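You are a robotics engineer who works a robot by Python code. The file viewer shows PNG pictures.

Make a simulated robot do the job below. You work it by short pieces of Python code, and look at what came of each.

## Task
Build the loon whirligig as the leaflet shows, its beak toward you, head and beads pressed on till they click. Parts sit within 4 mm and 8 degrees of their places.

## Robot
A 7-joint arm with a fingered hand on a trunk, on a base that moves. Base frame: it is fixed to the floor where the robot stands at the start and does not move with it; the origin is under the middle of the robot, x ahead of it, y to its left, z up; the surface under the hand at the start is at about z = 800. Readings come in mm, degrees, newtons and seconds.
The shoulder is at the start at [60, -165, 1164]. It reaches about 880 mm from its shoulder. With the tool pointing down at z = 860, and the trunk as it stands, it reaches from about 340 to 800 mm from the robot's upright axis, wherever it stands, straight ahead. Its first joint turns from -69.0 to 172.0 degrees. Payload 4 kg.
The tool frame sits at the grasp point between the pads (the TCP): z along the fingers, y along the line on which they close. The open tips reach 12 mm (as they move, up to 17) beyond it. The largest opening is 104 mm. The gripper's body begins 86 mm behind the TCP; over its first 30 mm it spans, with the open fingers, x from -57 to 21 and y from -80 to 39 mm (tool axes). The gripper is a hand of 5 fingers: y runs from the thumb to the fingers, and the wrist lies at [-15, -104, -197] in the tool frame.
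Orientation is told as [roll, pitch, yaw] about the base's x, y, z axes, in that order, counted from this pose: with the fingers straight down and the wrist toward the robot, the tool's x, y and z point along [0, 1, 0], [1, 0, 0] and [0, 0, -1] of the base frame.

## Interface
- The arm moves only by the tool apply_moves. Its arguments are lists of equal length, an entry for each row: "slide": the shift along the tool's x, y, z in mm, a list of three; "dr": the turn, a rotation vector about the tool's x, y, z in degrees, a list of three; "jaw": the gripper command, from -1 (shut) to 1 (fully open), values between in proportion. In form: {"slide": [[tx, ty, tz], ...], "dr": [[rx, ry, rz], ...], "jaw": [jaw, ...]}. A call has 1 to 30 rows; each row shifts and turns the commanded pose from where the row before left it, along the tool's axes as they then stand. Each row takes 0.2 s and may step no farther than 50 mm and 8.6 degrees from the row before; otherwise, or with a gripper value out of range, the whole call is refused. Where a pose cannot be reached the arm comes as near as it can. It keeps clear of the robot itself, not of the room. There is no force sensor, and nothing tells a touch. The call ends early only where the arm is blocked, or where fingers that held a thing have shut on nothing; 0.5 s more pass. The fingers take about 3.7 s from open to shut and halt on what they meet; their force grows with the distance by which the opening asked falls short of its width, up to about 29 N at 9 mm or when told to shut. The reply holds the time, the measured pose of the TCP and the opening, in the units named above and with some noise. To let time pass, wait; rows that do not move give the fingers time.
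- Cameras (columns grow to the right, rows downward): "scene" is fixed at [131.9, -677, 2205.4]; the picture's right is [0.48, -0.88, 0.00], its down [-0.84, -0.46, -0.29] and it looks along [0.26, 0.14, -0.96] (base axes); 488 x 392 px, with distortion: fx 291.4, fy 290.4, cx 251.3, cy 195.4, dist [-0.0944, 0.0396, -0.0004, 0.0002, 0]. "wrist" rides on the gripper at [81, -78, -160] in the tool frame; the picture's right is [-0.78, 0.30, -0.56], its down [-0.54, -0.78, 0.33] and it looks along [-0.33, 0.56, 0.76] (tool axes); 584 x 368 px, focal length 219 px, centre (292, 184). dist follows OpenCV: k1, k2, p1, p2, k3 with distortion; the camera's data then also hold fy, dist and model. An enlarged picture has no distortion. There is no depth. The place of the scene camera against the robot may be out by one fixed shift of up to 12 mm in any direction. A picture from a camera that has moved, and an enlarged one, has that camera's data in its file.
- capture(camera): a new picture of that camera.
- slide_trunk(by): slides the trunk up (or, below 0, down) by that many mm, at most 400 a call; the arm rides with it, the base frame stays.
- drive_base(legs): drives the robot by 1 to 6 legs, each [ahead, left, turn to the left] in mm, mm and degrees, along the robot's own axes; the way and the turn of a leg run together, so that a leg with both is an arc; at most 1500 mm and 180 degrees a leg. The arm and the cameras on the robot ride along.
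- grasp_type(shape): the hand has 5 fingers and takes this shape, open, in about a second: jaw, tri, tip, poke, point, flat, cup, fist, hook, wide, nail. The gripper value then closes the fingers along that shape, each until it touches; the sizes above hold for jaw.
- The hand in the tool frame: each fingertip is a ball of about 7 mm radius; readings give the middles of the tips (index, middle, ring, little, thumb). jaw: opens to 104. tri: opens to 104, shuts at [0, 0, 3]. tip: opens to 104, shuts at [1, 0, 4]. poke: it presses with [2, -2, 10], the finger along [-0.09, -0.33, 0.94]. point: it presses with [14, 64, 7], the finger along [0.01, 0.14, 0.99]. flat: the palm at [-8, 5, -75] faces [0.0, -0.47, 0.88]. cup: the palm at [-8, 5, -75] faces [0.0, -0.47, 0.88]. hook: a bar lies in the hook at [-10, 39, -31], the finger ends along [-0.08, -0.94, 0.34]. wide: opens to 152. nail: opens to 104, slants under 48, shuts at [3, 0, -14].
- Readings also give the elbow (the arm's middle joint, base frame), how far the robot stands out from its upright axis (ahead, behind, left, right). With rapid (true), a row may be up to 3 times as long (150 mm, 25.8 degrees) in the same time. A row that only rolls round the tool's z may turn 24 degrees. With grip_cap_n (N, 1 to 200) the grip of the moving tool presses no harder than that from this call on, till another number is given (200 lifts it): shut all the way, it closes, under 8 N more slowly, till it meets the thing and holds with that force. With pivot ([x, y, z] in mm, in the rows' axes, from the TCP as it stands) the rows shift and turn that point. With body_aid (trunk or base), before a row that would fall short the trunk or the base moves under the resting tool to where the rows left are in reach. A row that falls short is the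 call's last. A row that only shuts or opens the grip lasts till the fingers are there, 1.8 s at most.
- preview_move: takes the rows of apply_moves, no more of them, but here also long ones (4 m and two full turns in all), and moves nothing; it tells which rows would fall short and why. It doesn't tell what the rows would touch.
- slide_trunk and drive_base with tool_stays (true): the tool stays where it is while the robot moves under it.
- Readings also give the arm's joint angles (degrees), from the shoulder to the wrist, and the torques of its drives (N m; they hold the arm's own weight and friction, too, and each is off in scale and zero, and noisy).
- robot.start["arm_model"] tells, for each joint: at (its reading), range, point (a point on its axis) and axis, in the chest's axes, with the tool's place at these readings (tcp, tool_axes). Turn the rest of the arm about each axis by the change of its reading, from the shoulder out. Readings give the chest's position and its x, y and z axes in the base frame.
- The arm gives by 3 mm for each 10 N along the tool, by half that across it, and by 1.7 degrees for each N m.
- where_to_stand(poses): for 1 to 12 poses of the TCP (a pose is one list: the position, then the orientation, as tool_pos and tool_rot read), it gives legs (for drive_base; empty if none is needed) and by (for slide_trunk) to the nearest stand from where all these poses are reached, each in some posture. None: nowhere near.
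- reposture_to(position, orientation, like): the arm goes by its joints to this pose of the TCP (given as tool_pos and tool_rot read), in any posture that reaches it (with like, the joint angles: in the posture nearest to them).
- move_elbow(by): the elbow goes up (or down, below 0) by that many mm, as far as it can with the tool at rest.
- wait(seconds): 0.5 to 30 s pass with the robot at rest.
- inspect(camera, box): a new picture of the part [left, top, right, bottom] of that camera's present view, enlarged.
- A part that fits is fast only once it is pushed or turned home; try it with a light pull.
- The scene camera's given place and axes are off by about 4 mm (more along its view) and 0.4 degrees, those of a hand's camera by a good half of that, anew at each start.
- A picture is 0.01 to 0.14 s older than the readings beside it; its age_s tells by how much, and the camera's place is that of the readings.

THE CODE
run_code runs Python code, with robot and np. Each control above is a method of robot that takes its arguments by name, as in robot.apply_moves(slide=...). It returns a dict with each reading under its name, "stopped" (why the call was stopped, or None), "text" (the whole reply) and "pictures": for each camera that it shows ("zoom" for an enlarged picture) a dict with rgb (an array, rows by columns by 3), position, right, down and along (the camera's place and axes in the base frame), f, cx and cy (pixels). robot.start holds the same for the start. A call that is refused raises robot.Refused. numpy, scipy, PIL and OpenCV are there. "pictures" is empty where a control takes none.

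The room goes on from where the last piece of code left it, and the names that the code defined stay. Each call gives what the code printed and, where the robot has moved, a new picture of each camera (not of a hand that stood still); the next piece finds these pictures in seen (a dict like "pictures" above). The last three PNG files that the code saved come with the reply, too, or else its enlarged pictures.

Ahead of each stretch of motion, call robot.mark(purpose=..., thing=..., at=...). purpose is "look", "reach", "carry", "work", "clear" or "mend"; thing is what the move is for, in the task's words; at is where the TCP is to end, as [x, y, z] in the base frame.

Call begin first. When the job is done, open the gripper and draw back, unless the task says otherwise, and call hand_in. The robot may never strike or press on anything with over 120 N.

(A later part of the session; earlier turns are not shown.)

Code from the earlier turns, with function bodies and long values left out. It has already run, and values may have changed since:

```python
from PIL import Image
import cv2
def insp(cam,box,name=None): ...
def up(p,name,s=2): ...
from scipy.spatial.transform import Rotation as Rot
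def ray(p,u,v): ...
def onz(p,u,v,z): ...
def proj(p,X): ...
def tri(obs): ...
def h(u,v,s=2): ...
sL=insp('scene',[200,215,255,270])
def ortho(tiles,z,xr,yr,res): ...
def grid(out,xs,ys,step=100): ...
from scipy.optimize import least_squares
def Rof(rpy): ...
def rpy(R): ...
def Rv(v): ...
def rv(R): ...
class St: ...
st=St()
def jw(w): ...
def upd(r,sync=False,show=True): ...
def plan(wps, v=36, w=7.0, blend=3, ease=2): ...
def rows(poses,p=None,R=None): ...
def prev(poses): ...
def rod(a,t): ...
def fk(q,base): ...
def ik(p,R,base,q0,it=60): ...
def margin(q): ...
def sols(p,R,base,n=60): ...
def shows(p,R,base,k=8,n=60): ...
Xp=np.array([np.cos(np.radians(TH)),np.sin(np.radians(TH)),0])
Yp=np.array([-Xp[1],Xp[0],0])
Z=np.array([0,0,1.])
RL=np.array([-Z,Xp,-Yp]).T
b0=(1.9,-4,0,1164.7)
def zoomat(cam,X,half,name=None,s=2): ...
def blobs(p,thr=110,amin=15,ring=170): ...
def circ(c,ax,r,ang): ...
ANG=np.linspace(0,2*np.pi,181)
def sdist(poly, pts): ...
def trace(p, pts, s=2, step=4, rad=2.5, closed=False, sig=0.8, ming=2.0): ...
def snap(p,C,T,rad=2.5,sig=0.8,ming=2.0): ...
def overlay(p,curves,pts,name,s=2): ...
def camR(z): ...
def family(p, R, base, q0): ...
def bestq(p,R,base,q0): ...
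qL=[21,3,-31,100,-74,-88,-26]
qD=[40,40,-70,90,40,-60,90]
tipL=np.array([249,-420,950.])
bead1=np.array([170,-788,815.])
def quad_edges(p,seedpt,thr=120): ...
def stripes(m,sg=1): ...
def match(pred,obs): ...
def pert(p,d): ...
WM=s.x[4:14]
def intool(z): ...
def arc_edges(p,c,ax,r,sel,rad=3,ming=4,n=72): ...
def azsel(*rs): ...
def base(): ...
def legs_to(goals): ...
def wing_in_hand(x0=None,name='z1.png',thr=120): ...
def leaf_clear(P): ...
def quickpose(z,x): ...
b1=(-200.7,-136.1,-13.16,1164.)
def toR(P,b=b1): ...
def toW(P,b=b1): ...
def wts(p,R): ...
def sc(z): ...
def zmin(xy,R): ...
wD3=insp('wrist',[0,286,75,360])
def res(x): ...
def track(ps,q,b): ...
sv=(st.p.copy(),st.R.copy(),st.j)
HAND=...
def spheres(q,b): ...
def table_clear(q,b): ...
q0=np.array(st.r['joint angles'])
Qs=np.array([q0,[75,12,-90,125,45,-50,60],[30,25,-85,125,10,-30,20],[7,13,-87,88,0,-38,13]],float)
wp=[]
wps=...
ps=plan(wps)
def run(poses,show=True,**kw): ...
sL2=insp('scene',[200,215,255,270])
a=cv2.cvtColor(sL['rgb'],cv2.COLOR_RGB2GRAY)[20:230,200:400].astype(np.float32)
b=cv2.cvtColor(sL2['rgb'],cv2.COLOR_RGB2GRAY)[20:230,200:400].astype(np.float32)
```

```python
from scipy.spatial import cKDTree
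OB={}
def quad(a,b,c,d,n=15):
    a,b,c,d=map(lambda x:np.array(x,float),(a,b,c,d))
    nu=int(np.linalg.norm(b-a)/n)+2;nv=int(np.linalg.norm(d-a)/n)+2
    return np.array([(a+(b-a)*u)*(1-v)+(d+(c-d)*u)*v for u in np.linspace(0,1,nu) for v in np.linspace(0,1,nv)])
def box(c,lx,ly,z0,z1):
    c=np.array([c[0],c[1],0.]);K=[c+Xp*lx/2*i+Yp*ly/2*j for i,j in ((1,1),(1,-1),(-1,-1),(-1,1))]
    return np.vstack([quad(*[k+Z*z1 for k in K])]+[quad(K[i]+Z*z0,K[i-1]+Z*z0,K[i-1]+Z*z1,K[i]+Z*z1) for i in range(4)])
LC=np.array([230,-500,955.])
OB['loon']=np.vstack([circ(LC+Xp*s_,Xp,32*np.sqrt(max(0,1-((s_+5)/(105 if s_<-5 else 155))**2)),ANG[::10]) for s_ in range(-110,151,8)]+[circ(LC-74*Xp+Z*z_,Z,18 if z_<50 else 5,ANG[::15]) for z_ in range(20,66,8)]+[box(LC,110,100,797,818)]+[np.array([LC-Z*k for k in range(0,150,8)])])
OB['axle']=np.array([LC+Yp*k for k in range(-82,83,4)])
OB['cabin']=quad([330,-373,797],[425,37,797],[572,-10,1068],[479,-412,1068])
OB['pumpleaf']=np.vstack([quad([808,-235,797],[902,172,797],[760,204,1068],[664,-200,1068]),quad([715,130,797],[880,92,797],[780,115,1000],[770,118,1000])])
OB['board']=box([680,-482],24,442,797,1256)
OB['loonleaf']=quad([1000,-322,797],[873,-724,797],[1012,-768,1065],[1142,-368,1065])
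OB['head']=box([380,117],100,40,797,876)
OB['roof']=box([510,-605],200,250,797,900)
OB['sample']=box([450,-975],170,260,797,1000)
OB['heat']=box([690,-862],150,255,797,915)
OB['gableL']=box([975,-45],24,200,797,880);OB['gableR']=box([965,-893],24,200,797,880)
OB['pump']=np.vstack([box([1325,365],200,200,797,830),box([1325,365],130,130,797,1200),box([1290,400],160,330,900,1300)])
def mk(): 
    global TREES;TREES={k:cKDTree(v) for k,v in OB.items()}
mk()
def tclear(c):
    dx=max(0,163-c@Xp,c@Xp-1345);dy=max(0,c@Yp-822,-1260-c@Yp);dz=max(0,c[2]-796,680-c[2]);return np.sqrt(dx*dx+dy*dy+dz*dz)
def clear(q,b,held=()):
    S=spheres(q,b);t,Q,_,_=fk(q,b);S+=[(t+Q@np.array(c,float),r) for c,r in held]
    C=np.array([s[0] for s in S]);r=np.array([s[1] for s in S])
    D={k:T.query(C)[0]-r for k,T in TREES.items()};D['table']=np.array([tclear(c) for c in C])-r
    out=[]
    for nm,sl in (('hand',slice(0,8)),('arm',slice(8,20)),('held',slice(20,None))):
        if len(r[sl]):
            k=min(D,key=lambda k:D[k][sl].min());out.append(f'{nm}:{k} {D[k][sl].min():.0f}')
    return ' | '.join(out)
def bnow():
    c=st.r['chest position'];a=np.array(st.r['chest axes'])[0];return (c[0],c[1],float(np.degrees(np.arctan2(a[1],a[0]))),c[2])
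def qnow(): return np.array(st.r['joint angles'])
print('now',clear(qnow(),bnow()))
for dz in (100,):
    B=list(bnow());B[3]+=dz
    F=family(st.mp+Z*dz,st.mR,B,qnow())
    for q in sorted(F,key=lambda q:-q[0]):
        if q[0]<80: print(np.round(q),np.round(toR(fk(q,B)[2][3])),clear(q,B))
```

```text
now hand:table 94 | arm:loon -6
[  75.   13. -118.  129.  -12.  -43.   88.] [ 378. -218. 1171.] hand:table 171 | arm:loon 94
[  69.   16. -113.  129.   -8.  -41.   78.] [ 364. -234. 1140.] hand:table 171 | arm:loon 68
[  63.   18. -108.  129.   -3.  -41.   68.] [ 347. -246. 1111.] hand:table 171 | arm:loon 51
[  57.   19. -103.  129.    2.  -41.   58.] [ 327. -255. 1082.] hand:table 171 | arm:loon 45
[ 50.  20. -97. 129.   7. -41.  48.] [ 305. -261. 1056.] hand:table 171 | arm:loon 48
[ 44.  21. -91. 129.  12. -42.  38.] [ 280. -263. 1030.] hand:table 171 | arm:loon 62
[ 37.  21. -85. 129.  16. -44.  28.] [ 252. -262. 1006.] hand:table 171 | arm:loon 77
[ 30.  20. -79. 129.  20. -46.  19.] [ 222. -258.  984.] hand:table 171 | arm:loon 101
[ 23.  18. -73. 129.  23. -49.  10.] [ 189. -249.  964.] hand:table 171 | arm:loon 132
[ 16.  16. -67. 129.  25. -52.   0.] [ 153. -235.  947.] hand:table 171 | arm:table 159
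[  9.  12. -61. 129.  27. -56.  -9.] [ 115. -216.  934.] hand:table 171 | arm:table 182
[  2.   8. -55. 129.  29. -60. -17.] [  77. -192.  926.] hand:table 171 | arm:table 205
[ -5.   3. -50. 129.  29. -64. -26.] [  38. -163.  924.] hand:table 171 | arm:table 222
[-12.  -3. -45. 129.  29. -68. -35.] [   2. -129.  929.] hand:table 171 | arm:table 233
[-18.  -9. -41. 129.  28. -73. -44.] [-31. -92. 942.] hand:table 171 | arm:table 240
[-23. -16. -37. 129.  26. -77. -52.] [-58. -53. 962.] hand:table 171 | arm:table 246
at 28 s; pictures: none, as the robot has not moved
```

```python
robot.mark(purpose='mend',thing='fallen wing',at=[-20,9,257])
upd(robot.slide_trunk(by=100),sync=True,show=False);print(st.r['stopped'])
upd(robot.move_elbow(by=-160),sync=True);print(clear(qnow(),bnow()))
def check(ps,held=(),k=2):
    B=bnow();T=track(ps,qnow(),B)
    for i,(q,e) in enumerate(T):
        if i%k==0 or i==len(T)-1: print(i,np.round(ps[i][0]),np.round(q),round(e,1),'elbow',np.round(fk(q,B)[2][3]),clear(q,B,held))
ps=plan([([-20,9,700],Rof([0,0,63]),None)]);check(ps);prev(ps)
if not st.r['stopped'] and st.r['elbow'][2]<1010:
    run(ps);print(toR(st.r['elbow']),clear(qnow(),bnow()))
    sD=zoomat('scene',[-20,9,246],22,'z1.png');wD4=zoomat('wrist',[-20,9,246],48,'z2.png')
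```

```text
None
time_s: 31.1
tool_pos: [85.8, 39.7, 964.3]
tool_rot: [2.6, -29.4, 64.4]
grip_width: 47.4
shape: tri
fingertips: [[8.7, 31.4, 4.5], [-8.4, 30.8, 3.6], [-24.2, -7.2, -55.0], [-35.7, -7.7, -62.1], [-1.3, -30.7, 2.9]]
joint angles: [31.0, 19.2, -80.1, 128.5, 19.1, -46.3, 20.1]
joint torques: [8.56, -2.84, 4.39, 5.6, -0.26, 1.12, -0.03]
elbow: [-38.6, -438.1, 985.7]
trunk travel left (down, up): [-759.0, 151.0]
robot x, y, heading: [-204.1, -133.2, -13.2]
stands out: [304.0, 240.0, 277.0, 327.0]
chest position: [-203.6, -134.1, 1264.7]
chest axes: [[0.9738, -0.2275, -0.0009], [0.2275, 0.9738, 0.0012], [0.0006, -0.0014, 1.0]]
stopped None cmd [ 85.8  39.7 964.3] err [0. 0. 0.] [0. 0. 0.]
hand:table 173 | arm:loon 96
0 [ 81.  38. 953.] [ 30.  20. -81. 128.  19. -46.  20.] 0.0 elbow [ -43. -439.  985.] hand:table 164 | arm:loon 100
2 [ 59.  32. 898.] [ 26.  21. -84. 125.  14. -48.  19.] 0.0 elbow [ -64. -437.  975.] hand:table 134 | arm:loon 120
4 [ 33.  24. 832.] [ 22.  20. -88. 120.   9. -49.  19.] 0.0 elbow [ -88. -431.  963.] hand:table 110 | arm:loon 143
6 [  6.  17. 766.] [ 18.  19. -90. 112.   5. -50.  19.] 0.0 elbow [-108. -419.  953.] hand:table 98 | arm:table 162
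8 [-16.  10. 711.] [ 15.  17. -92. 104.   2. -50.  20.] 0.0 elbow [-121. -404.  945.] hand:table 113 | arm:table 161
9 [-20.   9. 700.] [ 14.  17. -92. 102.   1. -50.  20.] 0.0 elbow [-124. -400.  944.] hand:table 117 | arm:table 160
10 every row is in reach
fingertips at the last pose, as now bent (base frame): [[-13.0, 40.0, 695.0], [3.0, 31.0, 695.0], [0.0, -10.0, 754.0], [9.0, -16.0, 761.0], [-32.0, -20.0, 696.0]]
time_s: 34.3
tool_pos: [-18.6, 10.9, 699.6]
tool_rot: [0.0, -0.3, 62.8]
grip_width: 47.4
shape: tri
fingertips: [[8.7, 31.4, 4.5], [-8.4, 30.8, 3.6], [-24.2, -7.2, -55.0], [-35.7, -7.7, -62.1], [-1.3, -30.7, 2.9]]
joint angles: [13.4, 16.5, -91.7, 102.1, 1.3, -49.6, 19.4]
joint torques: [3.07, -3.24, 1.63, 7.17, -0.18, 0.7, 0.0]
elbow: [-127.8, -400.2, 945.2]
joints allow a turn about the tool's z of: [50.0, -130.0]
trunk travel left (down, up): [-759.0, 151.0]
robot x, y, heading: [-204.1, -133.2, -13.2]
stands out: [240.0, 240.0, 243.0, 298.0]
chest position: [-203.7, -133.9, 1264.7]
chest axes: [[0.9738, -0.2275, -0.0008], [0.2275, 0.9738, 0.0011], [0.0005, -0.0012, 1.0]]
stopped None cmd [-20.   9. 700.] err [ 1.4  1.9 -0.4] [ 0.27 -0.14 -0.2 ]
[ 131.11 -240.57  945.2 ] hand:table 116 | arm:table 159
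at 34 s; pictures: scene, wrist, z1.png, z2.png
```

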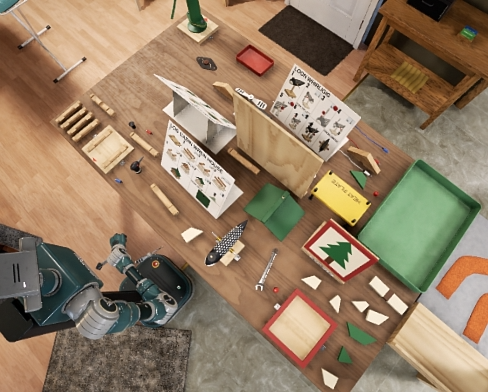

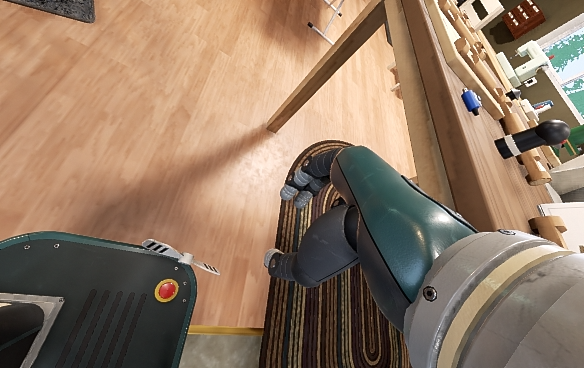

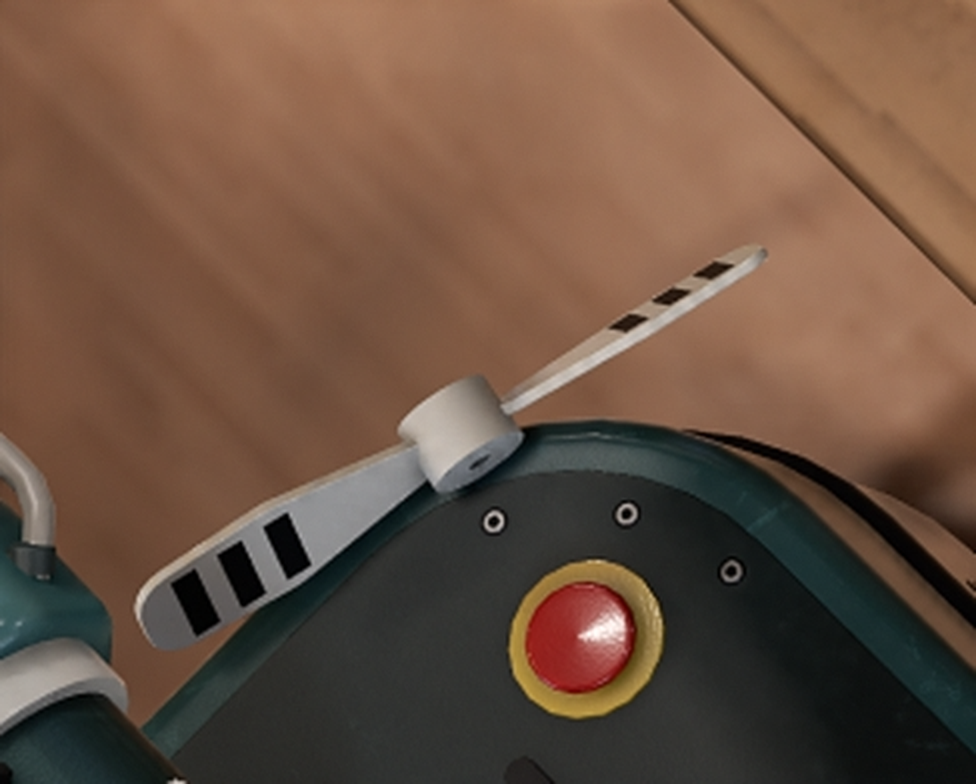

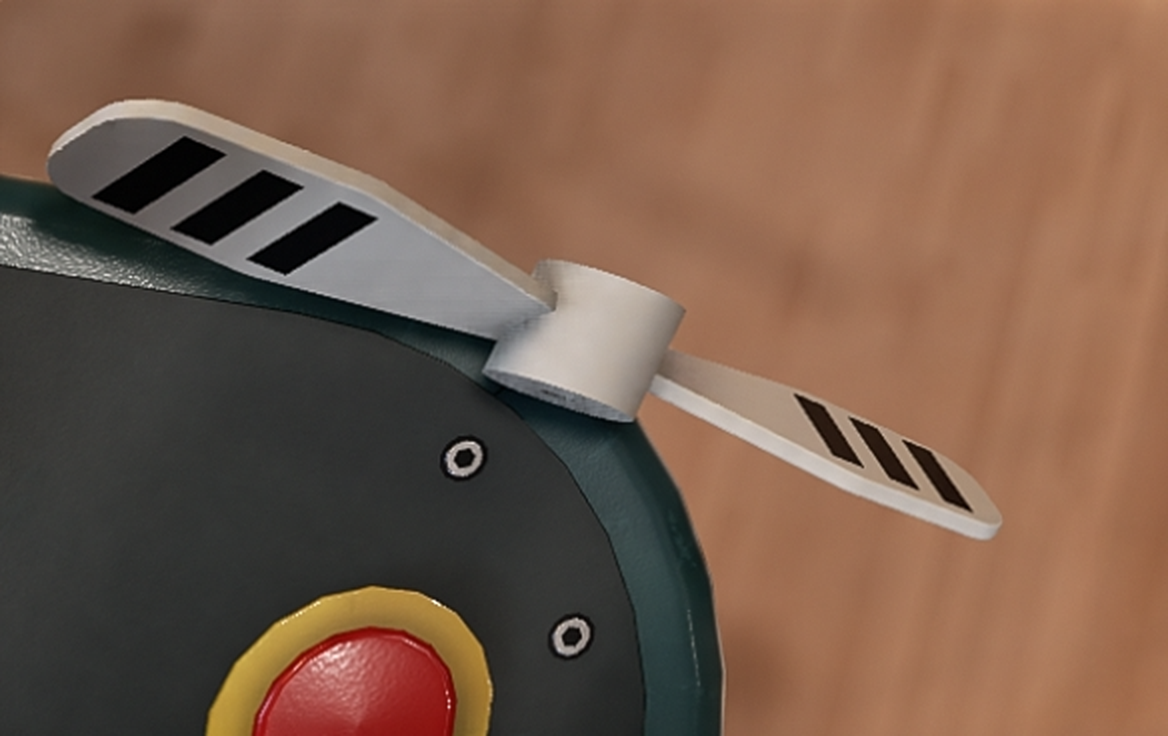

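```python
robot.mark(purpose='mend',thing='fallen wing',at=[-20,9,257])
upd(robot.slide_trunk(by=-390),sync=True);print(clear(qnow(),bnow()))
wD5=zoomat('wrist',[-50,24,250],105,'z1.png');wD6=zoomat('wrist',[-20,9,246],48,'z2.png')
```

```text
time_s: 39.4
tool_pos: [-18.2, 9.5, 310.6]
tool_rot: [0.0, -0.3, 62.8]
grip_width: 47.4
shape: tri
fingertips: [[8.7, 31.4, 4.5], [-8.4, 30.8, 3.6], [-24.2, -7.2, -55.0], [-35.7, -7.7, -62.1], [-1.3, -30.7, 2.9]]
joint angles: [13.7, 16.5, -92.0, 102.2, 1.3, -49.8, 19.7]
joint torques: [2.91, -3.45, 1.89, 6.58, -0.18, 0.88, 0.0]
elbow: [-126.6, -401.8, 550.8]
trunk travel left (down, up): [-369.0, 541.0]
robot x, y, heading: [-204.1, -133.2, -13.2]
stands out: [240.0, 240.0, 244.0, 297.0]
chest position: [-203.3, -134.0, 875.1]
chest axes: [[0.9738, -0.2275, -0.0007], [0.2275, 0.9738, 0.0011], [0.0004, -0.0012, 1.0]]
stopped None cmd [-18.2   9.5 310.6] err [0. 0. 0.] [0. 0. 0.]
hand:table 244 | arm:table 149
at 39 s; pictures: scene, wrist, z1.png, z2.png
```

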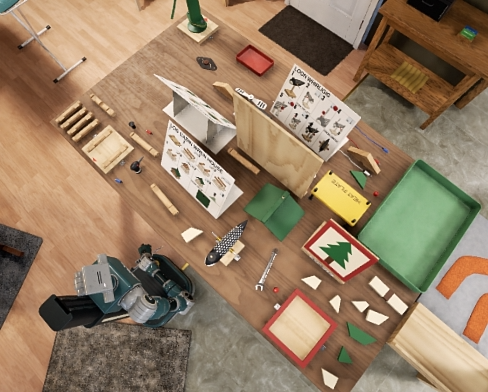

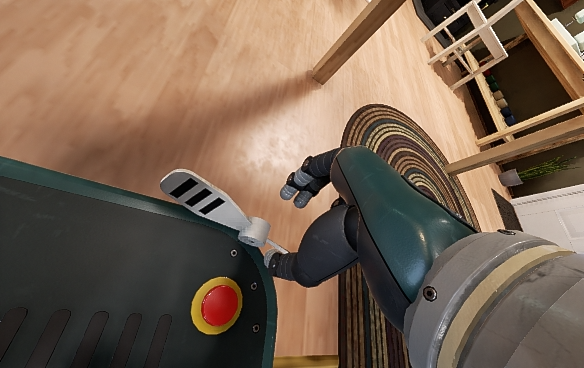

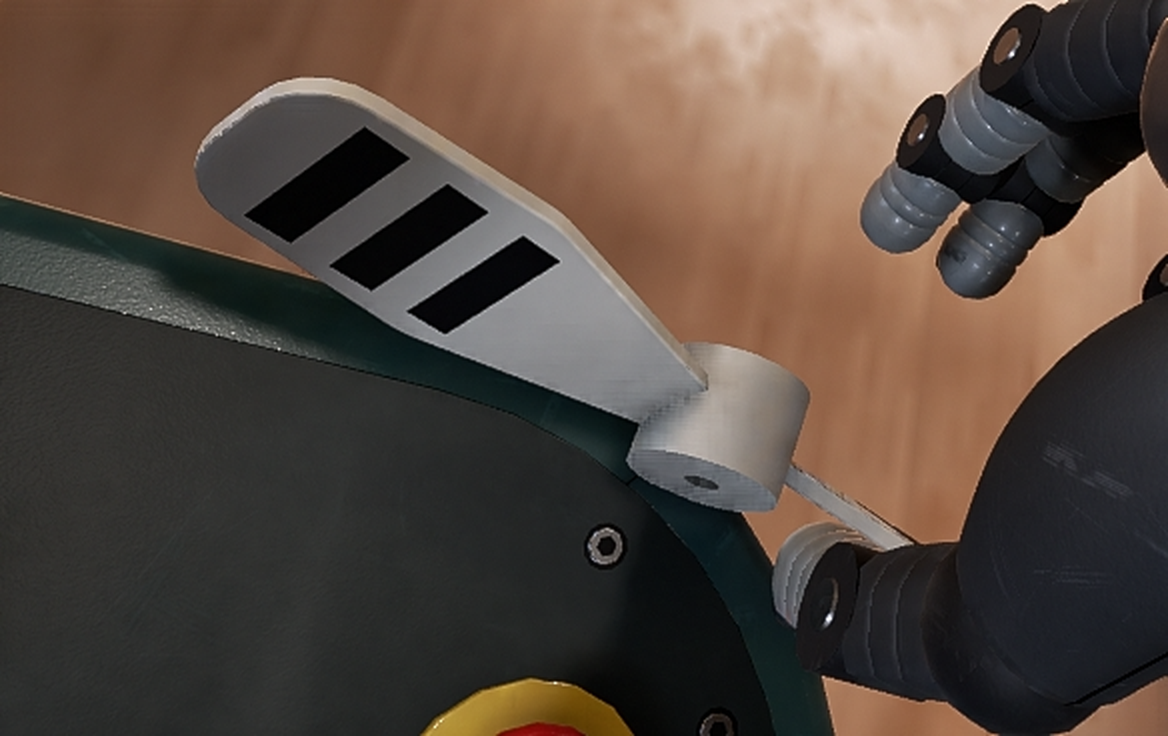

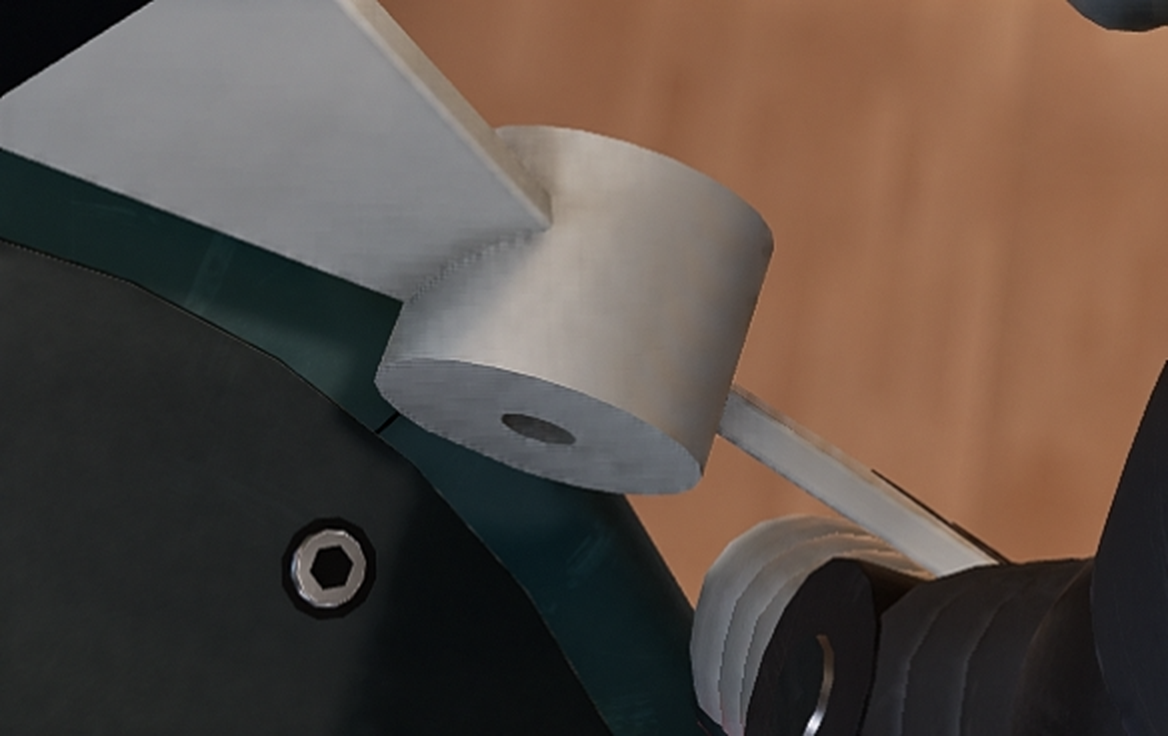

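```python
def stripe_obs(z,c,Rw,seeds,thr):
    M=stripes(WM);pr=proj(z,c+M@Rw.T).reshape(3,4,2);obs=[]
    for q,pq in zip(seeds,pr):
        o=quad_edges(z,q,thr);k=np.linalg.norm((pq-pq.mean(0))[:,None]-(o-o.mean(0)),axis=2).argmin(1);obs.append(o[k])
    return np.vstack(obs)
xa=np.array([-0.87,0.44,0.23]);za=np.array([0.46,0.89,0.0])
Rw0=Rot.from_matrix(np.array([xa,np.cross(za,xa),za]).T).as_matrix();c0=np.array([-20,9,245.])-11*za
obs=stripe_obs(wD5,c0,Rw0,[h(328,184),h(408,237),h(484,285)],55)
eF=trace(wD6,[(378,378),(420,360),(500,364),(590,392),(670,437),(701,476),(660,494),(580,486),(490,457),(410,415)],closed=True,rad=3)
eO=trace(wD6,[(510,127),(570,129),(650,151),(720,186),(765,222)])
def res(x):
    Rw=Rv(x[3:])@Rw0;c=x[:3];ax=Rw[:,2]
    return np.r_[(proj(wD5,c+stripes(WM)@Rw.T)-obs).ravel()/.3,sdist(proj(wD6,circ(c,ax,14.96,ANG)),eF),sdist(proj(wD6,circ(c+22*ax,ax,14.96,ANG)),eO),(proj(wD6,c)-h(538,428))/.5]
s=least_squares(res,np.r_[c0,0,0,0],loss='soft_l1');print(s.x,np.std(s.fun))
RD=Rv(s.x[3:])@Rw0;cD=s.x[:3]+11*RD[:,2];print(cD,RD,toR(cD),np.degrees(np.arctan2(RD[1,2],RD[0,2])))
print('screw',tri([(wD6,*h(329,567)),(wD4,*h(464,457)),(wD3,*h(236,579))]))
for z_ in (262,259,257,255,253,250):
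    print(z_,robot.preview_move(**rows([(np.array([cD[0],cD[1],z_]),Rof([0,0,63]),st.j)]))['text'][:150])
```

```text
[-26.5    3.1  249.66   2.71   5.94   4.2 ] 0.5075843293159527
[-22.22  13.23 249.66] [[-0.87  0.31  0.39]
 [ 0.37 -0.13  0.92]
 [ 0.34  0.94  0.  ]] [139.8  186.05 249.66] 67.10786027969823
screw (array([-39.51,  -7.04, 234.12]), [0.67, 1.46, 2.13])
262 every row is in reach
fingertips at the last pose, as now bent (base frame): [[-17.0, 44.0, 257.0], [-1.0, 36.0, 257.0], [-4.0, -5.0, 316.0], [5.0, -1
259 every row is in reach
fingertips at the last pose, as now bent (base frame): [[-17.0, 44.0, 254.0], [-1.0, 36.0, 254.0], [-4.0, -5.0, 313.0], [5.0, -1
257 every row is in reach
fingertips at the last pose, as now bent (base frame): [[-17.0, 44.0, 252.0], [-1.0, 36.0, 252.0], [-4.0, -5.0, 311.0], [5.0, -1
255 every row is in reach
fingertips at the last pose, as now bent (base frame): [[-17.0, 44.0, 250.0], [-1.0, 36.0, 250.0], [-4.0, -5.0, 309.0], [5.0, -1
253 would fall short: row 1 (row 1: the arm would meet the robot's body; short by 4.0 mm and 0.0 degrees; no clear posture reaches the last pose from here
250 would fall short: row 1 (row 1: the arm would meet the robot's body; short by 8.0 mm and 0.0 degrees; no clear posture reaches the last pose from here
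at 39 s; pictures: scene, wrist
```

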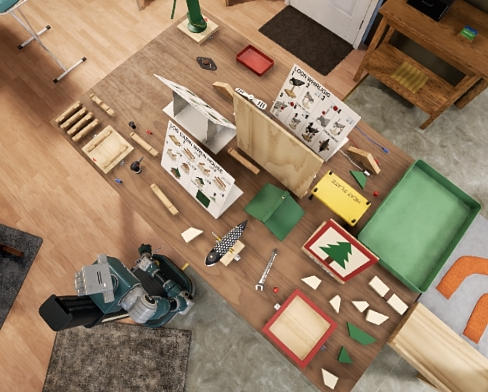

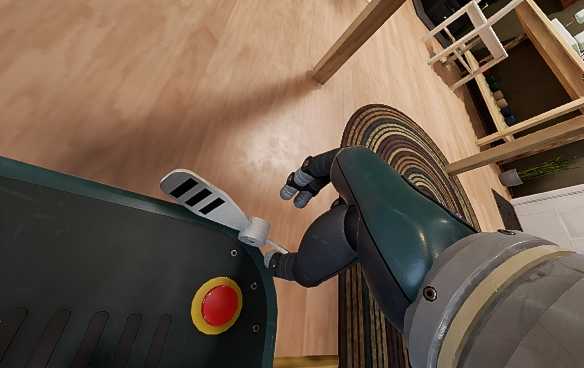

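```python
Rg=Rof([0,0,67]);pg=np.array([cD[0],cD[1],256.5])+Rg@np.array([0.4,-2.0,0])
robot.mark(purpose='mend',thing='fallen wing',at=[float(x) for x in pg])
ps=plan([(pg+Z*30,Rg,None),(pg,None,None)],v=18);prev(ps);run(ps)
print('hub in tool',st.mR.T@(cD-st.mp))
wD7=zoomat('wrist',cD,55,'z1.png')
```

```text
6 every row is in reach
fingertips at the last pose, as now bent (base frame): [[-21.0, 43.0, 251.0], [-4.0, 36.0, 251.0], [-4.0, -5.0, 310.0], [6.0, -10.0, 317.0], [-35.0, -18.0, 252.0]]
time_s: 41.1
tool_pos: [-23.8, 10.5, 255.2]
tool_rot: [0.1, 0.4, 67.3]
grip_width: 47.4
shape: tri
fingertips: [[8.7, 31.4, 4.5], [-8.4, 30.8, 3.6], [-24.2, -7.2, -55.0], [-35.7, -7.7, -62.1], [-1.3, -30.7, 2.9]]
joint angles: [14.2, 14.2, -94.3, 90.9, 3.8, -40.4, 16.0]
joint torques: [3.28, -3.7, 2.14, 7.26, -0.13, 0.92, 0.01]
elbow: [-117.0, -385.4, 552.3]
joints allow a turn about the tool's z of: [50.0, -20.0]
trunk travel left (down, up): [-369.0, 541.0]
robot x, y, heading: [-204.1, -133.2, -13.2]
stands out: [240.0, 240.0, 246.0, 291.0]
chest position: [-203.2, -133.9, 875.2]
chest axes: [[0.9738, -0.2275, -0.0007], [0.2275, 0.9738, 0.001], [0.0005, -0.0011, 1.0]]
stopped None cmd [-23.37  11.55 256.5 ] err [-0.43 -1.05 -1.3 ] [-0.33  0.25  0.3 ]
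hub in tool [-0.41  3.17  5.52]
at 41 s; pictures: scene, wrist, z1.png
```

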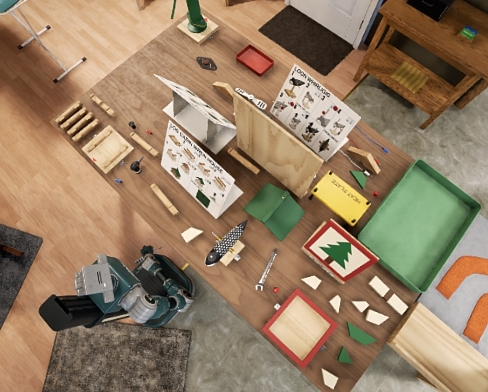

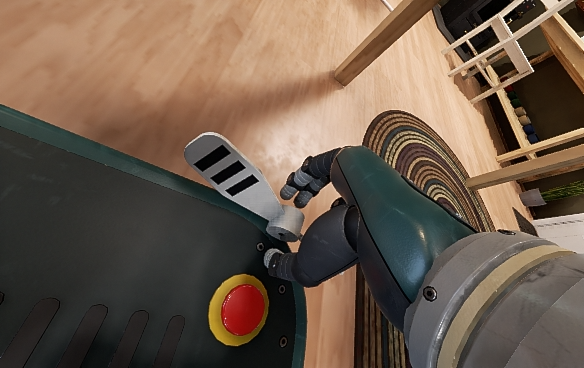

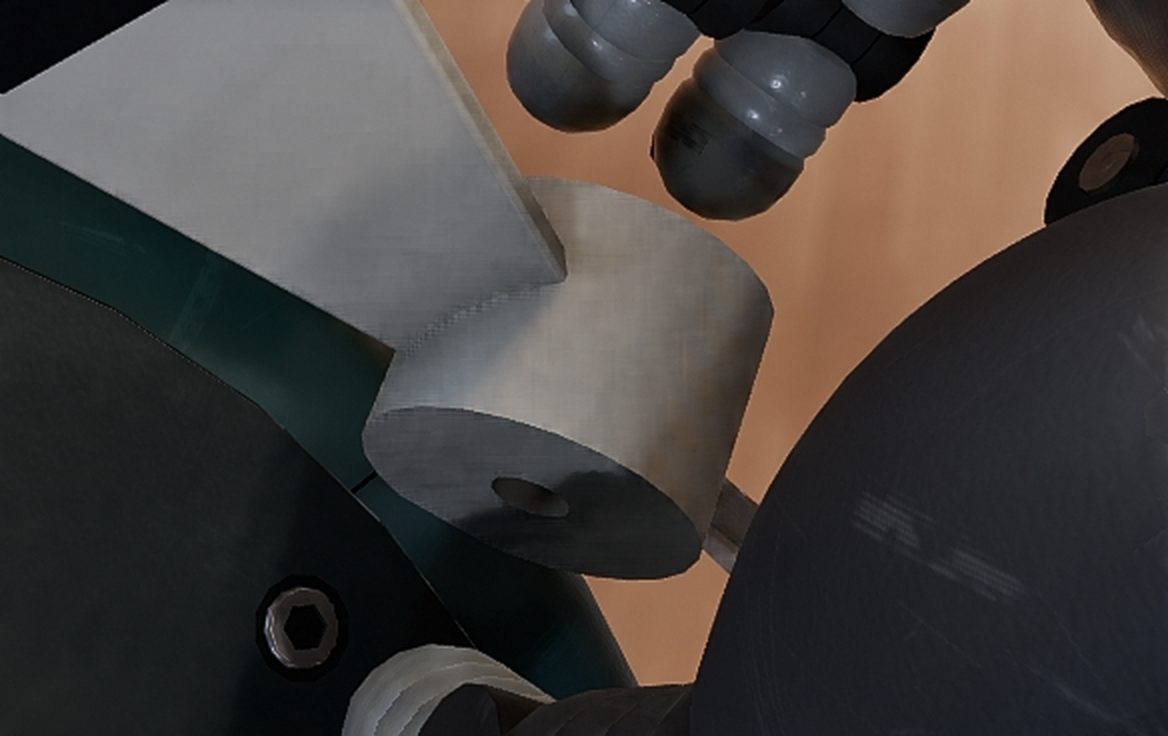

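```python
run([(st.p,st.R,-1),(st.p,st.R,-1)],grip_cap_n=6)
wD8=zoomat('wrist',cD,55,'z1.png')
```

```text
time_s: 43.4
tool_pos: [-23.8, 10.3, 255.1]
tool_rot: [0.1, 0.4, 67.2]
grip_width: 18.5
shape: tri
fingertips: [[8.2, 12.5, 3.7], [-7.5, 15.3, 4.0], [-24.0, -6.4, -62.0], [-35.7, -7.2, -67.2], [0.2, -19.2, 2.5]]
joint angles: [14.2, 14.2, -94.3, 90.9, 3.8, -40.3, 16.0]
joint torques: [3.44, -4.05, 1.86, 6.71, -0.01, 0.79, -0.01]
elbow: [-117.0, -385.4, 552.3]
joints allow a turn about the tool's z of: [50.0, -50.0]
trunk travel left (down, up): [-369.0, 541.0]
robot x, y, heading: [-204.1, -133.2, -13.2]
stands out: [240.0, 240.0, 240.0, 291.0]
chest position: [-203.2, -134.0, 875.2]
chest axes: [[0.9738, -0.2275, -0.0007], [0.2275, 0.9738, 0.001], [0.0005, -0.0012, 1.0]]
stopped None cmd [-23.37  11.55 256.5 ] err [-0.43 -1.25 -1.4 ] [-0.33  0.25  0.2 ]
at 43 s; pictures: scene, wrist, z1.png
```

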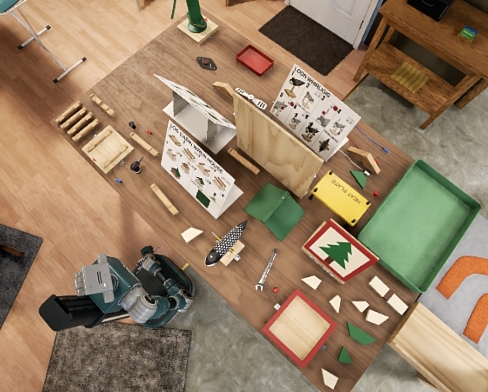

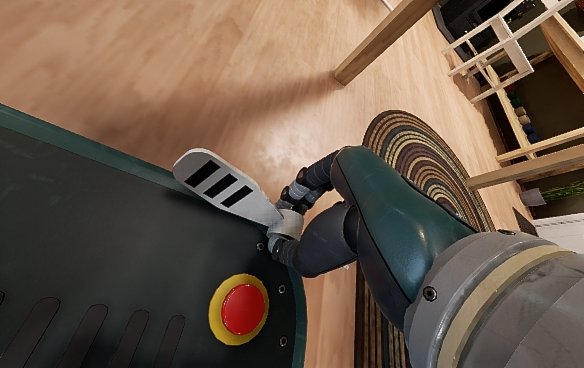

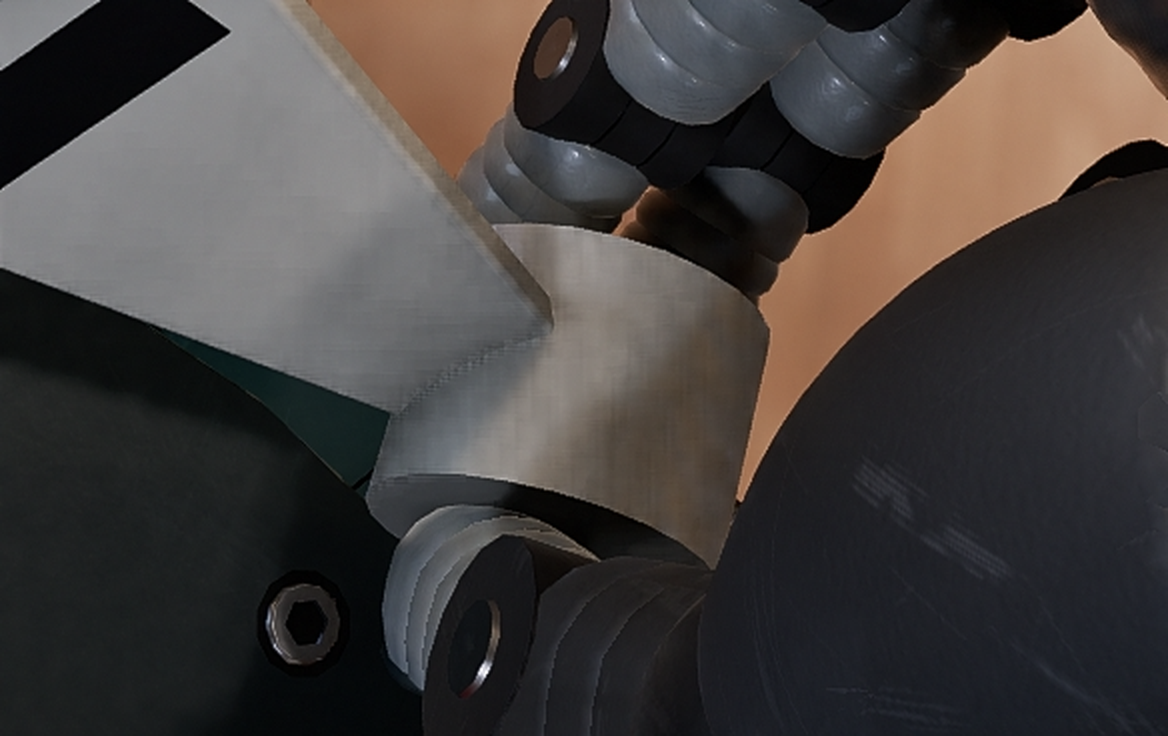

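```python
robot.mark(purpose='mend',thing='fallen wing',at=[255,45,820])
upd(robot.slide_trunk(by=400),sync=True)
wD9=intool(zoomat('wrist',st.mp+st.mR@np.array([42,-5,-8]),100,'z1.png'));wD10=intool(zoomat('wrist',st.mp+st.mR@np.array([0,0,5]),48,'z2.png'))
o,xs,ys=ortho([sc(insp('scene',[95,130,215,250]))],797,(130,480),(-330,330),.6)
Image.fromarray(grid(o,xs,ys,50)).save('z3.png')
```

```text
time_s: 48.7
tool_pos: [-24.8, 10.1, 656.0]
tool_rot: [0.1, 0.4, 67.2]
grip_width: 18.5
shape: tri
fingertips: [[8.2, 12.5, 3.7], [-7.5, 15.3, 4.0], [-24.9, -3.8, -65.2], [-36.5, -4.4, -71.0], [0.2, -19.2, 2.5]]
joint angles: [14.4, 14.2, -94.6, 90.9, 3.7, -40.3, 16.4]
joint torques: [3.96, -3.27, 1.8, 6.99, 0.01, 0.71, -0.06]
elbow: [-117.8, -388.0, 949.5]
trunk travel left (down, up): [-769.0, 141.0]
robot x, y, heading: [-204.1, -133.2, -13.2]
stands out: [240.0, 240.0, 240.0, 291.0]
chest position: [-203.6, -133.0, 1274.3]
chest axes: [[0.9738, -0.2275, -0.0008], [0.2275, 0.9738, 0.001], [0.0005, -0.0012, 1.0]]
stopped None cmd [-24.8  10.1 656. ] err [0. 0. 0.] [0. 0. 0.]
at 49 s; pictures: scene, wrist, z1.png, z2.png, z3.png
```

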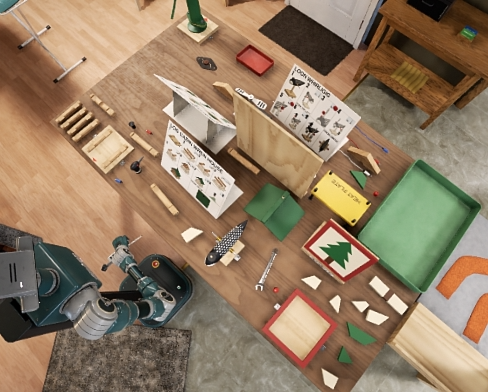

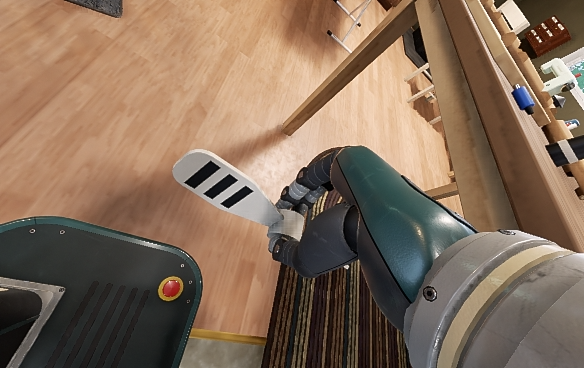

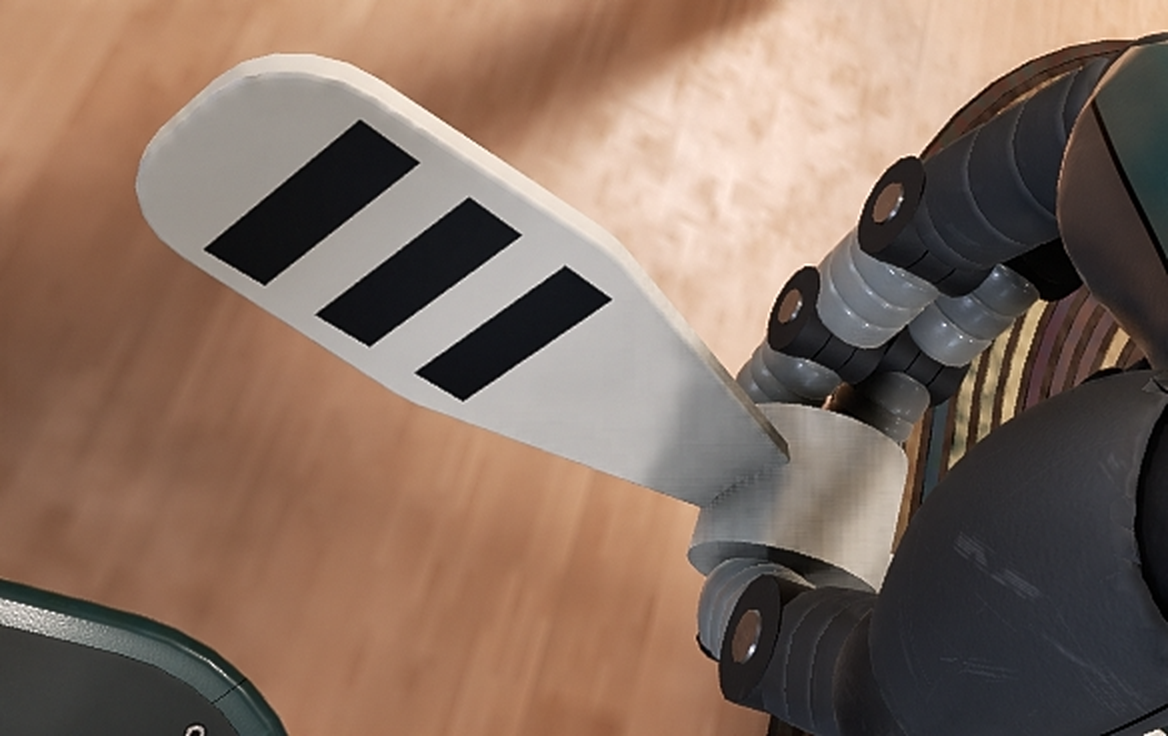

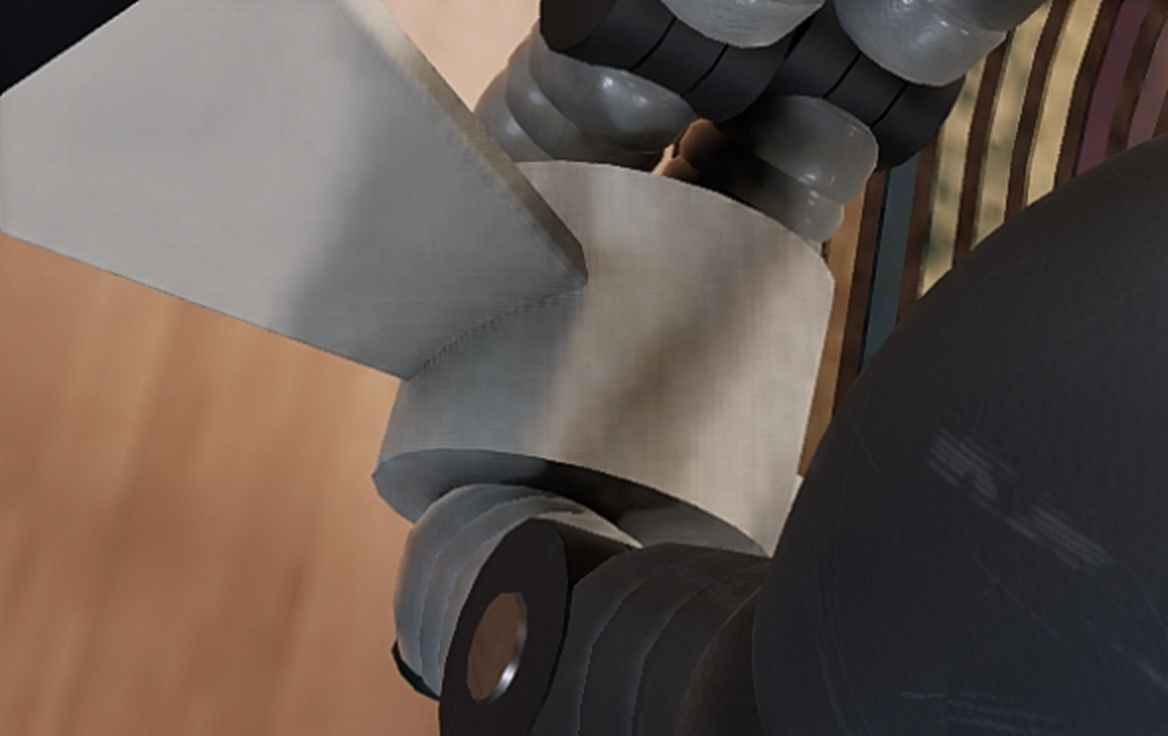

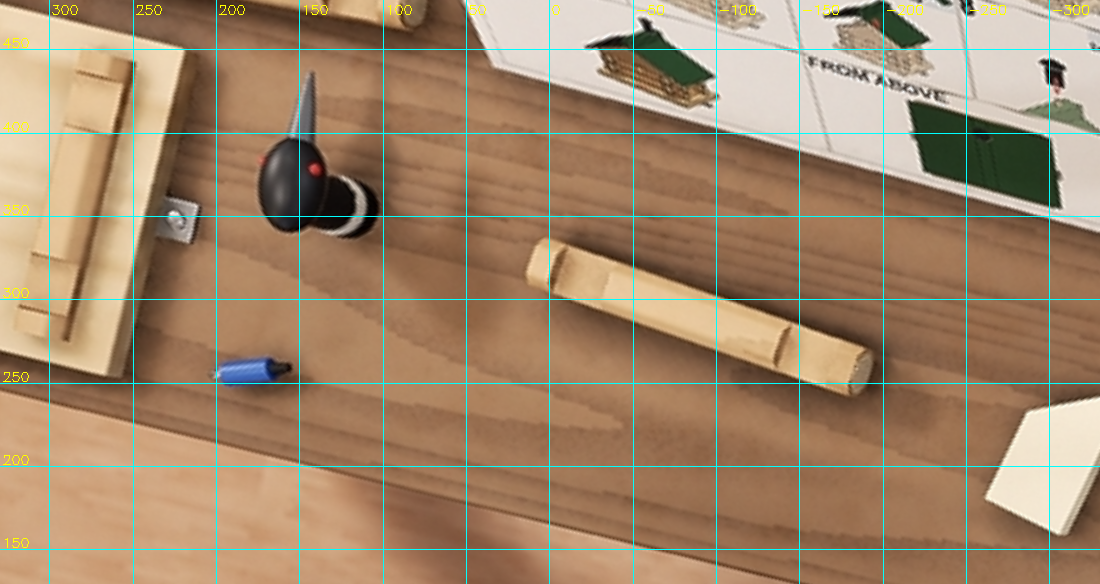

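```python
Rw0=Rv([0,0,-8])@Rg.T@RD;c0=np.array([0,-1,5.5])-11*Rw0[:,2]
obs=stripe_obs(wD9,c0,Rw0,[h(312,202),h(419,272),h(513,333)],70)
eF=trace(wD10,[(382,462),(440,448),(520,453),(600,473),(680,500),(750,540)],rad=3)
eO=trace(wD10,[(525,162),(600,165),(680,180),(760,212),(822,258)],rad=3)
def res(x):
    Rw=Rv(x[3:])@Rw0;c=x[:3];ax=Rw[:,2]
    return np.r_[(proj(wD9,c+stripes(WM)@Rw.T)-obs).ravel()/.3,sdist(proj(wD10,circ(c,ax,14.96,ANG)),eF),sdist(proj(wD10,circ(c+22*ax,ax,14.96,ANG)),eO)]
s=least_squares(res,np.r_[c0,0,0,0],loss='soft_l1');print(s.x,np.std(s.fun))
Rh=Rv(s.x[3:])@Rw0;ch=s.x[:3]+11*Rh[:,2];print(ch,Rh)
def onx(p,u,v,x):
    o,d=ray(p,u,v);return o+d*(x-o[0])/d[0]
print('PIP',onx(wD9,*h(888,203),17),'DIP',onx(wD9,*h(791,305),16),'thumb IP',onx(wD9,*h(746,636),10))
OB['log']=np.vstack([circ(np.array([320,0,811.])+np.array([-68,-190,0])*a,[-68,-190,0],15,ANG[::20]) for a in np.linspace(0,1,20)]);mk()
def layR(th,yaw=-13):
    f=np.array([np.cos(np.radians(yaw)),np.sin(np.radians(yaw)),0]);l=np.cross(Z,f);za=f*np.cos(np.radians(th))-Z*np.sin(np.radians(th))
    return np.array([l,np.cross(za,l),za]).T@Rh.T
for th in (45,50,55):
    R_=layR(th);print(th,[round((R_@(np.array(c)-ch))[2]-r,1) for c,r in (([8.2,12.5,3.7],7),([-7.5,15.3,4],7),([-7.5,14,9],6.5),([-8,26,-10],8),([-9,38,-32],9),([-10,30,-80],14))],'rim',-(15*np.cos(np.radians(th))+11*np.sin(np.radians(th))))
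Rl=layR(50);pl=np.array([232,38,822.])-Rl@ch
for b in ((-150,0,-13,1274),(-120,20,-13,1274),(-100,0,-13,1274),(-150,60,-13,1274)):
    print(b,bestq(pl,Rl,b,[82,-4,-106,65,50,-76,100]),bestq([245,35,815],Rof([0,0,-13]),b,qD),bestq(tipL+30*Yp,RL,b,qL),bestq(bead1,Rof([0,0,-55]),b,qD))
```

```text
[ -2.77 -12.02   7.14  -0.98  -2.22   1.84] 0.4361767073841401
[-1.56 -1.08  7.01] [[ 0.95 -0.3   0.11]
 [-0.11  0.02  0.99]
 [-0.3  -0.95 -0.01]]
PIP [ 17.    33.65 -24.1 ] DIP [16.   24.21 -1.48] thumb IP [ 10.   -29.2  -13.56]
45 [np.float64(-17.0), np.float64(-14.5), np.float64(-16.5), np.float64(-13.4), np.float64(-7.8), np.float64(25.0)] rim -18.384776310850235
50 [np.float64(-17.9), np.float64(-15.8), np.float64(-17.3), np.float64(-16.2), np.float64(-12.6), np.float64(17.6)] rim -18.068303019606848
55 [np.float64(-18.7), np.float64(-17.0), np.float64(-18.1), np.float64(-18.9), np.float64(-17.4), np.float64(10.0)] rim -17.6143190324446
(-150, 0, -13, 1274) (18, array([ 63.,  -5., -98.,  66.,  74., -95.,  68.])) (27, array([  69.,    4., -120.,  105.,   26.,  -85.,  122.])) (32, array([  4.,  16., -28., 101., -73., -83.,  -7.])) (33, array([  60.,   64., -108.,   35.,  116.,  -18.,   10.]))
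(-120, 20, -13, 1274) (22, array([  68.,   -1., -107.,   76.,   81.,  -89.,   74.])) (28, array([  3.,   6., -57., 112., -25., -87.,  55.])) (36, array([ -4.,  13., -19., 106., -77., -74.,  -8.])) (27, array([ 41.,  63., -64.,  29.,  97., -26.,   1.]))
(-100, 0, -13, 1274) (20, array([  67.,   -3., -107.,   78.,   80.,  -89.,   78.])) (27, array([  1.,   5., -60., 112., -28., -88.,  57.])) (35, array([ -7.,  12., -21., 109., -79., -77.,  -8.])) (42, array([  55.,   72., -102.,   44.,  107.,  -15.,   15.]))
(-150, 60, -13, 1274) (26, array([  70.,    3., -107.,   73.,   82.,  -88.,   68.])) (31, array([  6.,  10., -52., 111., -19., -84.,  52.])) (37, array([  4.,  21., -23., 100., -68., -78.,  -5.])) (-1, None)
at 49 s; pictures: none, as the robot has not moved
```

```python
robot.mark(purpose='mend',thing='fallen wing',at=[float(x) for x in pl])
upd(robot.drive_base(legs=legs_to([(-135,20,-13.2)])),sync=True,show=False);print(st.r['stopped'],st.r['grip_width'],st.mp,bnow())
heldS=[(ch+Rh[:,0]*k,18) for k in (-90,-60,-30,30,60,90)]
Rm=st.R@Rv(rv(st.R.T@Rl)*0.35)
ps=plan([(st.p+[15,-30,230],Rm,None),(pl+[-30,10,110],st.R@Rv(rv(st.R.T@Rl)*0.85),None),(pl+Z*25,Rl,None)],v=28,w=6)
check(ps,heldS);prev(ps);
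```

```text
None 18.5 [ 45.7 162.1 656.5] (-136.1, 17.6, -13.262173523917467, 1274.4)
0 [ 46. 161. 665.] [ 15.  15. -94.  93.   4. -43.  17.] 0.0 elbow [ -51. -238.  952.] hand:table 87 | arm:table 112 | held:table 65
2 [ 49. 155. 710.] [ 15.  15. -91. 102.   5. -56.  20.] 0.0 elbow [ -51. -240.  952.] hand:table 80 | arm:table 136 | held:table 48
4 [ 53. 148. 763.] [ 15.  14. -88. 111.   6. -71.  23.] 0.0 elbow [ -46. -233.  951.] hand:table 74 | arm:table 148 | held:table 46
6 [ 56. 141. 816.] [ 15.  10. -85. 118.   8. -87.  27.] 0.0 elbow [ -37. -216.  950.] hand:table 89 | arm:table 143 | held:table 46
8 [ 62. 133. 866.] [  16.    5.  -81.  123.   11. -102.   31.] 0.0 elbow [ -22. -189.  949.] hand:table 116 | arm:table 137 | held:table 52
10 [ 86. 118. 894.] [  18.    1.  -74.  122.   14. -113.   34.] 0.0 elbow [  -4. -165.  954.] hand:table 115 | arm:table 132 | held:table 59
12 [123.  98. 907.] [  35.    2.  -76.  116.   33. -115.   52.] 0.0 elbow [  78. -192.  998.] hand:table 105 | arm:table 134 | held:table 63
14 [160.  77. 919.] [  45.    3.  -76.  109.   47. -115.   61.] 0.0 elbow [ 123. -206. 1039.] hand:head 105 | arm:table 171 | held:table 79
16 [195.  58. 925.] [  52.    3.  -76.  100.   56. -115.   66.] 0.0 elbow [ 150. -213. 1070.] hand:head 80 | arm:axle 185 | held:table 94
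18 [220.  46. 900.] [  53.    2.  -77.   89.   57. -114.   67.] 0.0 elbow [ 152. -206. 1072.] hand:head 59 | arm:head 176 | held:table 76
20 [235.  41. 858.] [  51.   -1.  -78.   78.   55. -111.   66.] 0.0 elbow [ 150. -192. 1066.] hand:log 29 | arm:head 128 | held:table 40
21 [238.  40. 850.] [  51.   -1.  -78.   75.   55. -110.   65.] 0.0 elbow [ 150. -189. 1065.] hand:log 21 | arm:head 118 | held:table 33
22 every row is in reach
fingertips at the last pose, as now bent (base frame): [[242.0, 43.0, 835.0], [242.0, 27.0, 838.0], [284.0, 24.0, 899.0], [287.0, 13.0, 906.0], [222.0, 43.0, 862.0]]
at 51 s; pictures: scene, wrist
```

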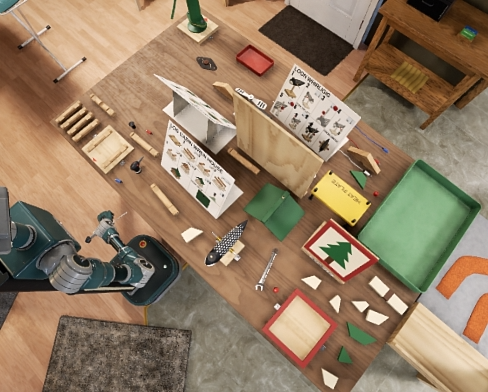

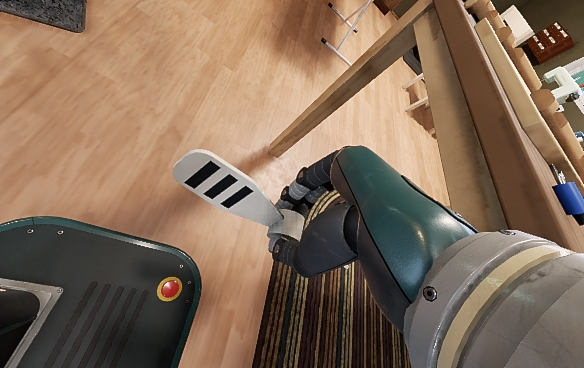

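```python
run(ps);print(clear(qnow(),bnow(),heldS))
def side_pose(Rh,ch,thr=70):
    z=intool(zoomat('wrist',st.mp+st.mR@np.array([42,-5,-8]),100))
    c0=ch-11*Rh[:,2];seeds=proj(z,c0+stripes(WM).reshape(3,4,3).mean(1)@Rh.T)
    obs=stripe_obs(z,c0,Rh,seeds,thr);print('stripe shift px',np.abs(proj(z,c0+stripes(WM)@Rh.T)-obs).mean())
    overlay(z,[circ(c0,Rh[:,2],15,ANG)],[obs],'z1.png')
side_pose(Rh,ch,100)
sX=zoomat('scene',pl,35,'z2.png')
```

```text
time_s: 55.8
tool_pos: [236.9, 38.8, 850.0]
tool_rot: [-24.3, 48.4, -22.0]
grip_width: 18.4
shape: tri
fingertips: [[8.6, 13.4, 3.7], [-9.5, 14.4, 4.2], [-24.9, -3.8, -65.2], [-36.5, -4.4, -71.0], [0.2, -19.2, 2.5]]
joint angles: [59.3, -0.2, -90.0, 76.1, 67.3, -102.7, 70.6]
joint torques: [14.99, -2.91, 5.95, 3.55, 0.19, -0.4, -0.05]
elbow: [173.7, -198.6, 1101.4]
joints allow a turn about the tool's z of: [50.0, -130.0]
trunk travel left (down, up): [-770.0, 140.0]
robot x, y, heading: [-136.7, 17.4, -13.1]
stands out: [486.0, 240.0, 240.0, 240.0]
chest position: [-133.6, 17.0, 1274.8]
chest axes: [[0.9733, -0.2294, -0.0027], [0.2294, 0.9733, 0.0006], [0.0025, -0.0011, 1.0]]
stopped None cmd [238.27  40.11 849.99] err [-1.37 -1.31  0.01] [ 0.19 -0.07  0.12]
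hand:log 23 | arm:head 119 | held:table 34
stripe shift px 5.0505504204574665
at 56 s; pictures: scene, wrist, z1.png, z2.png
```

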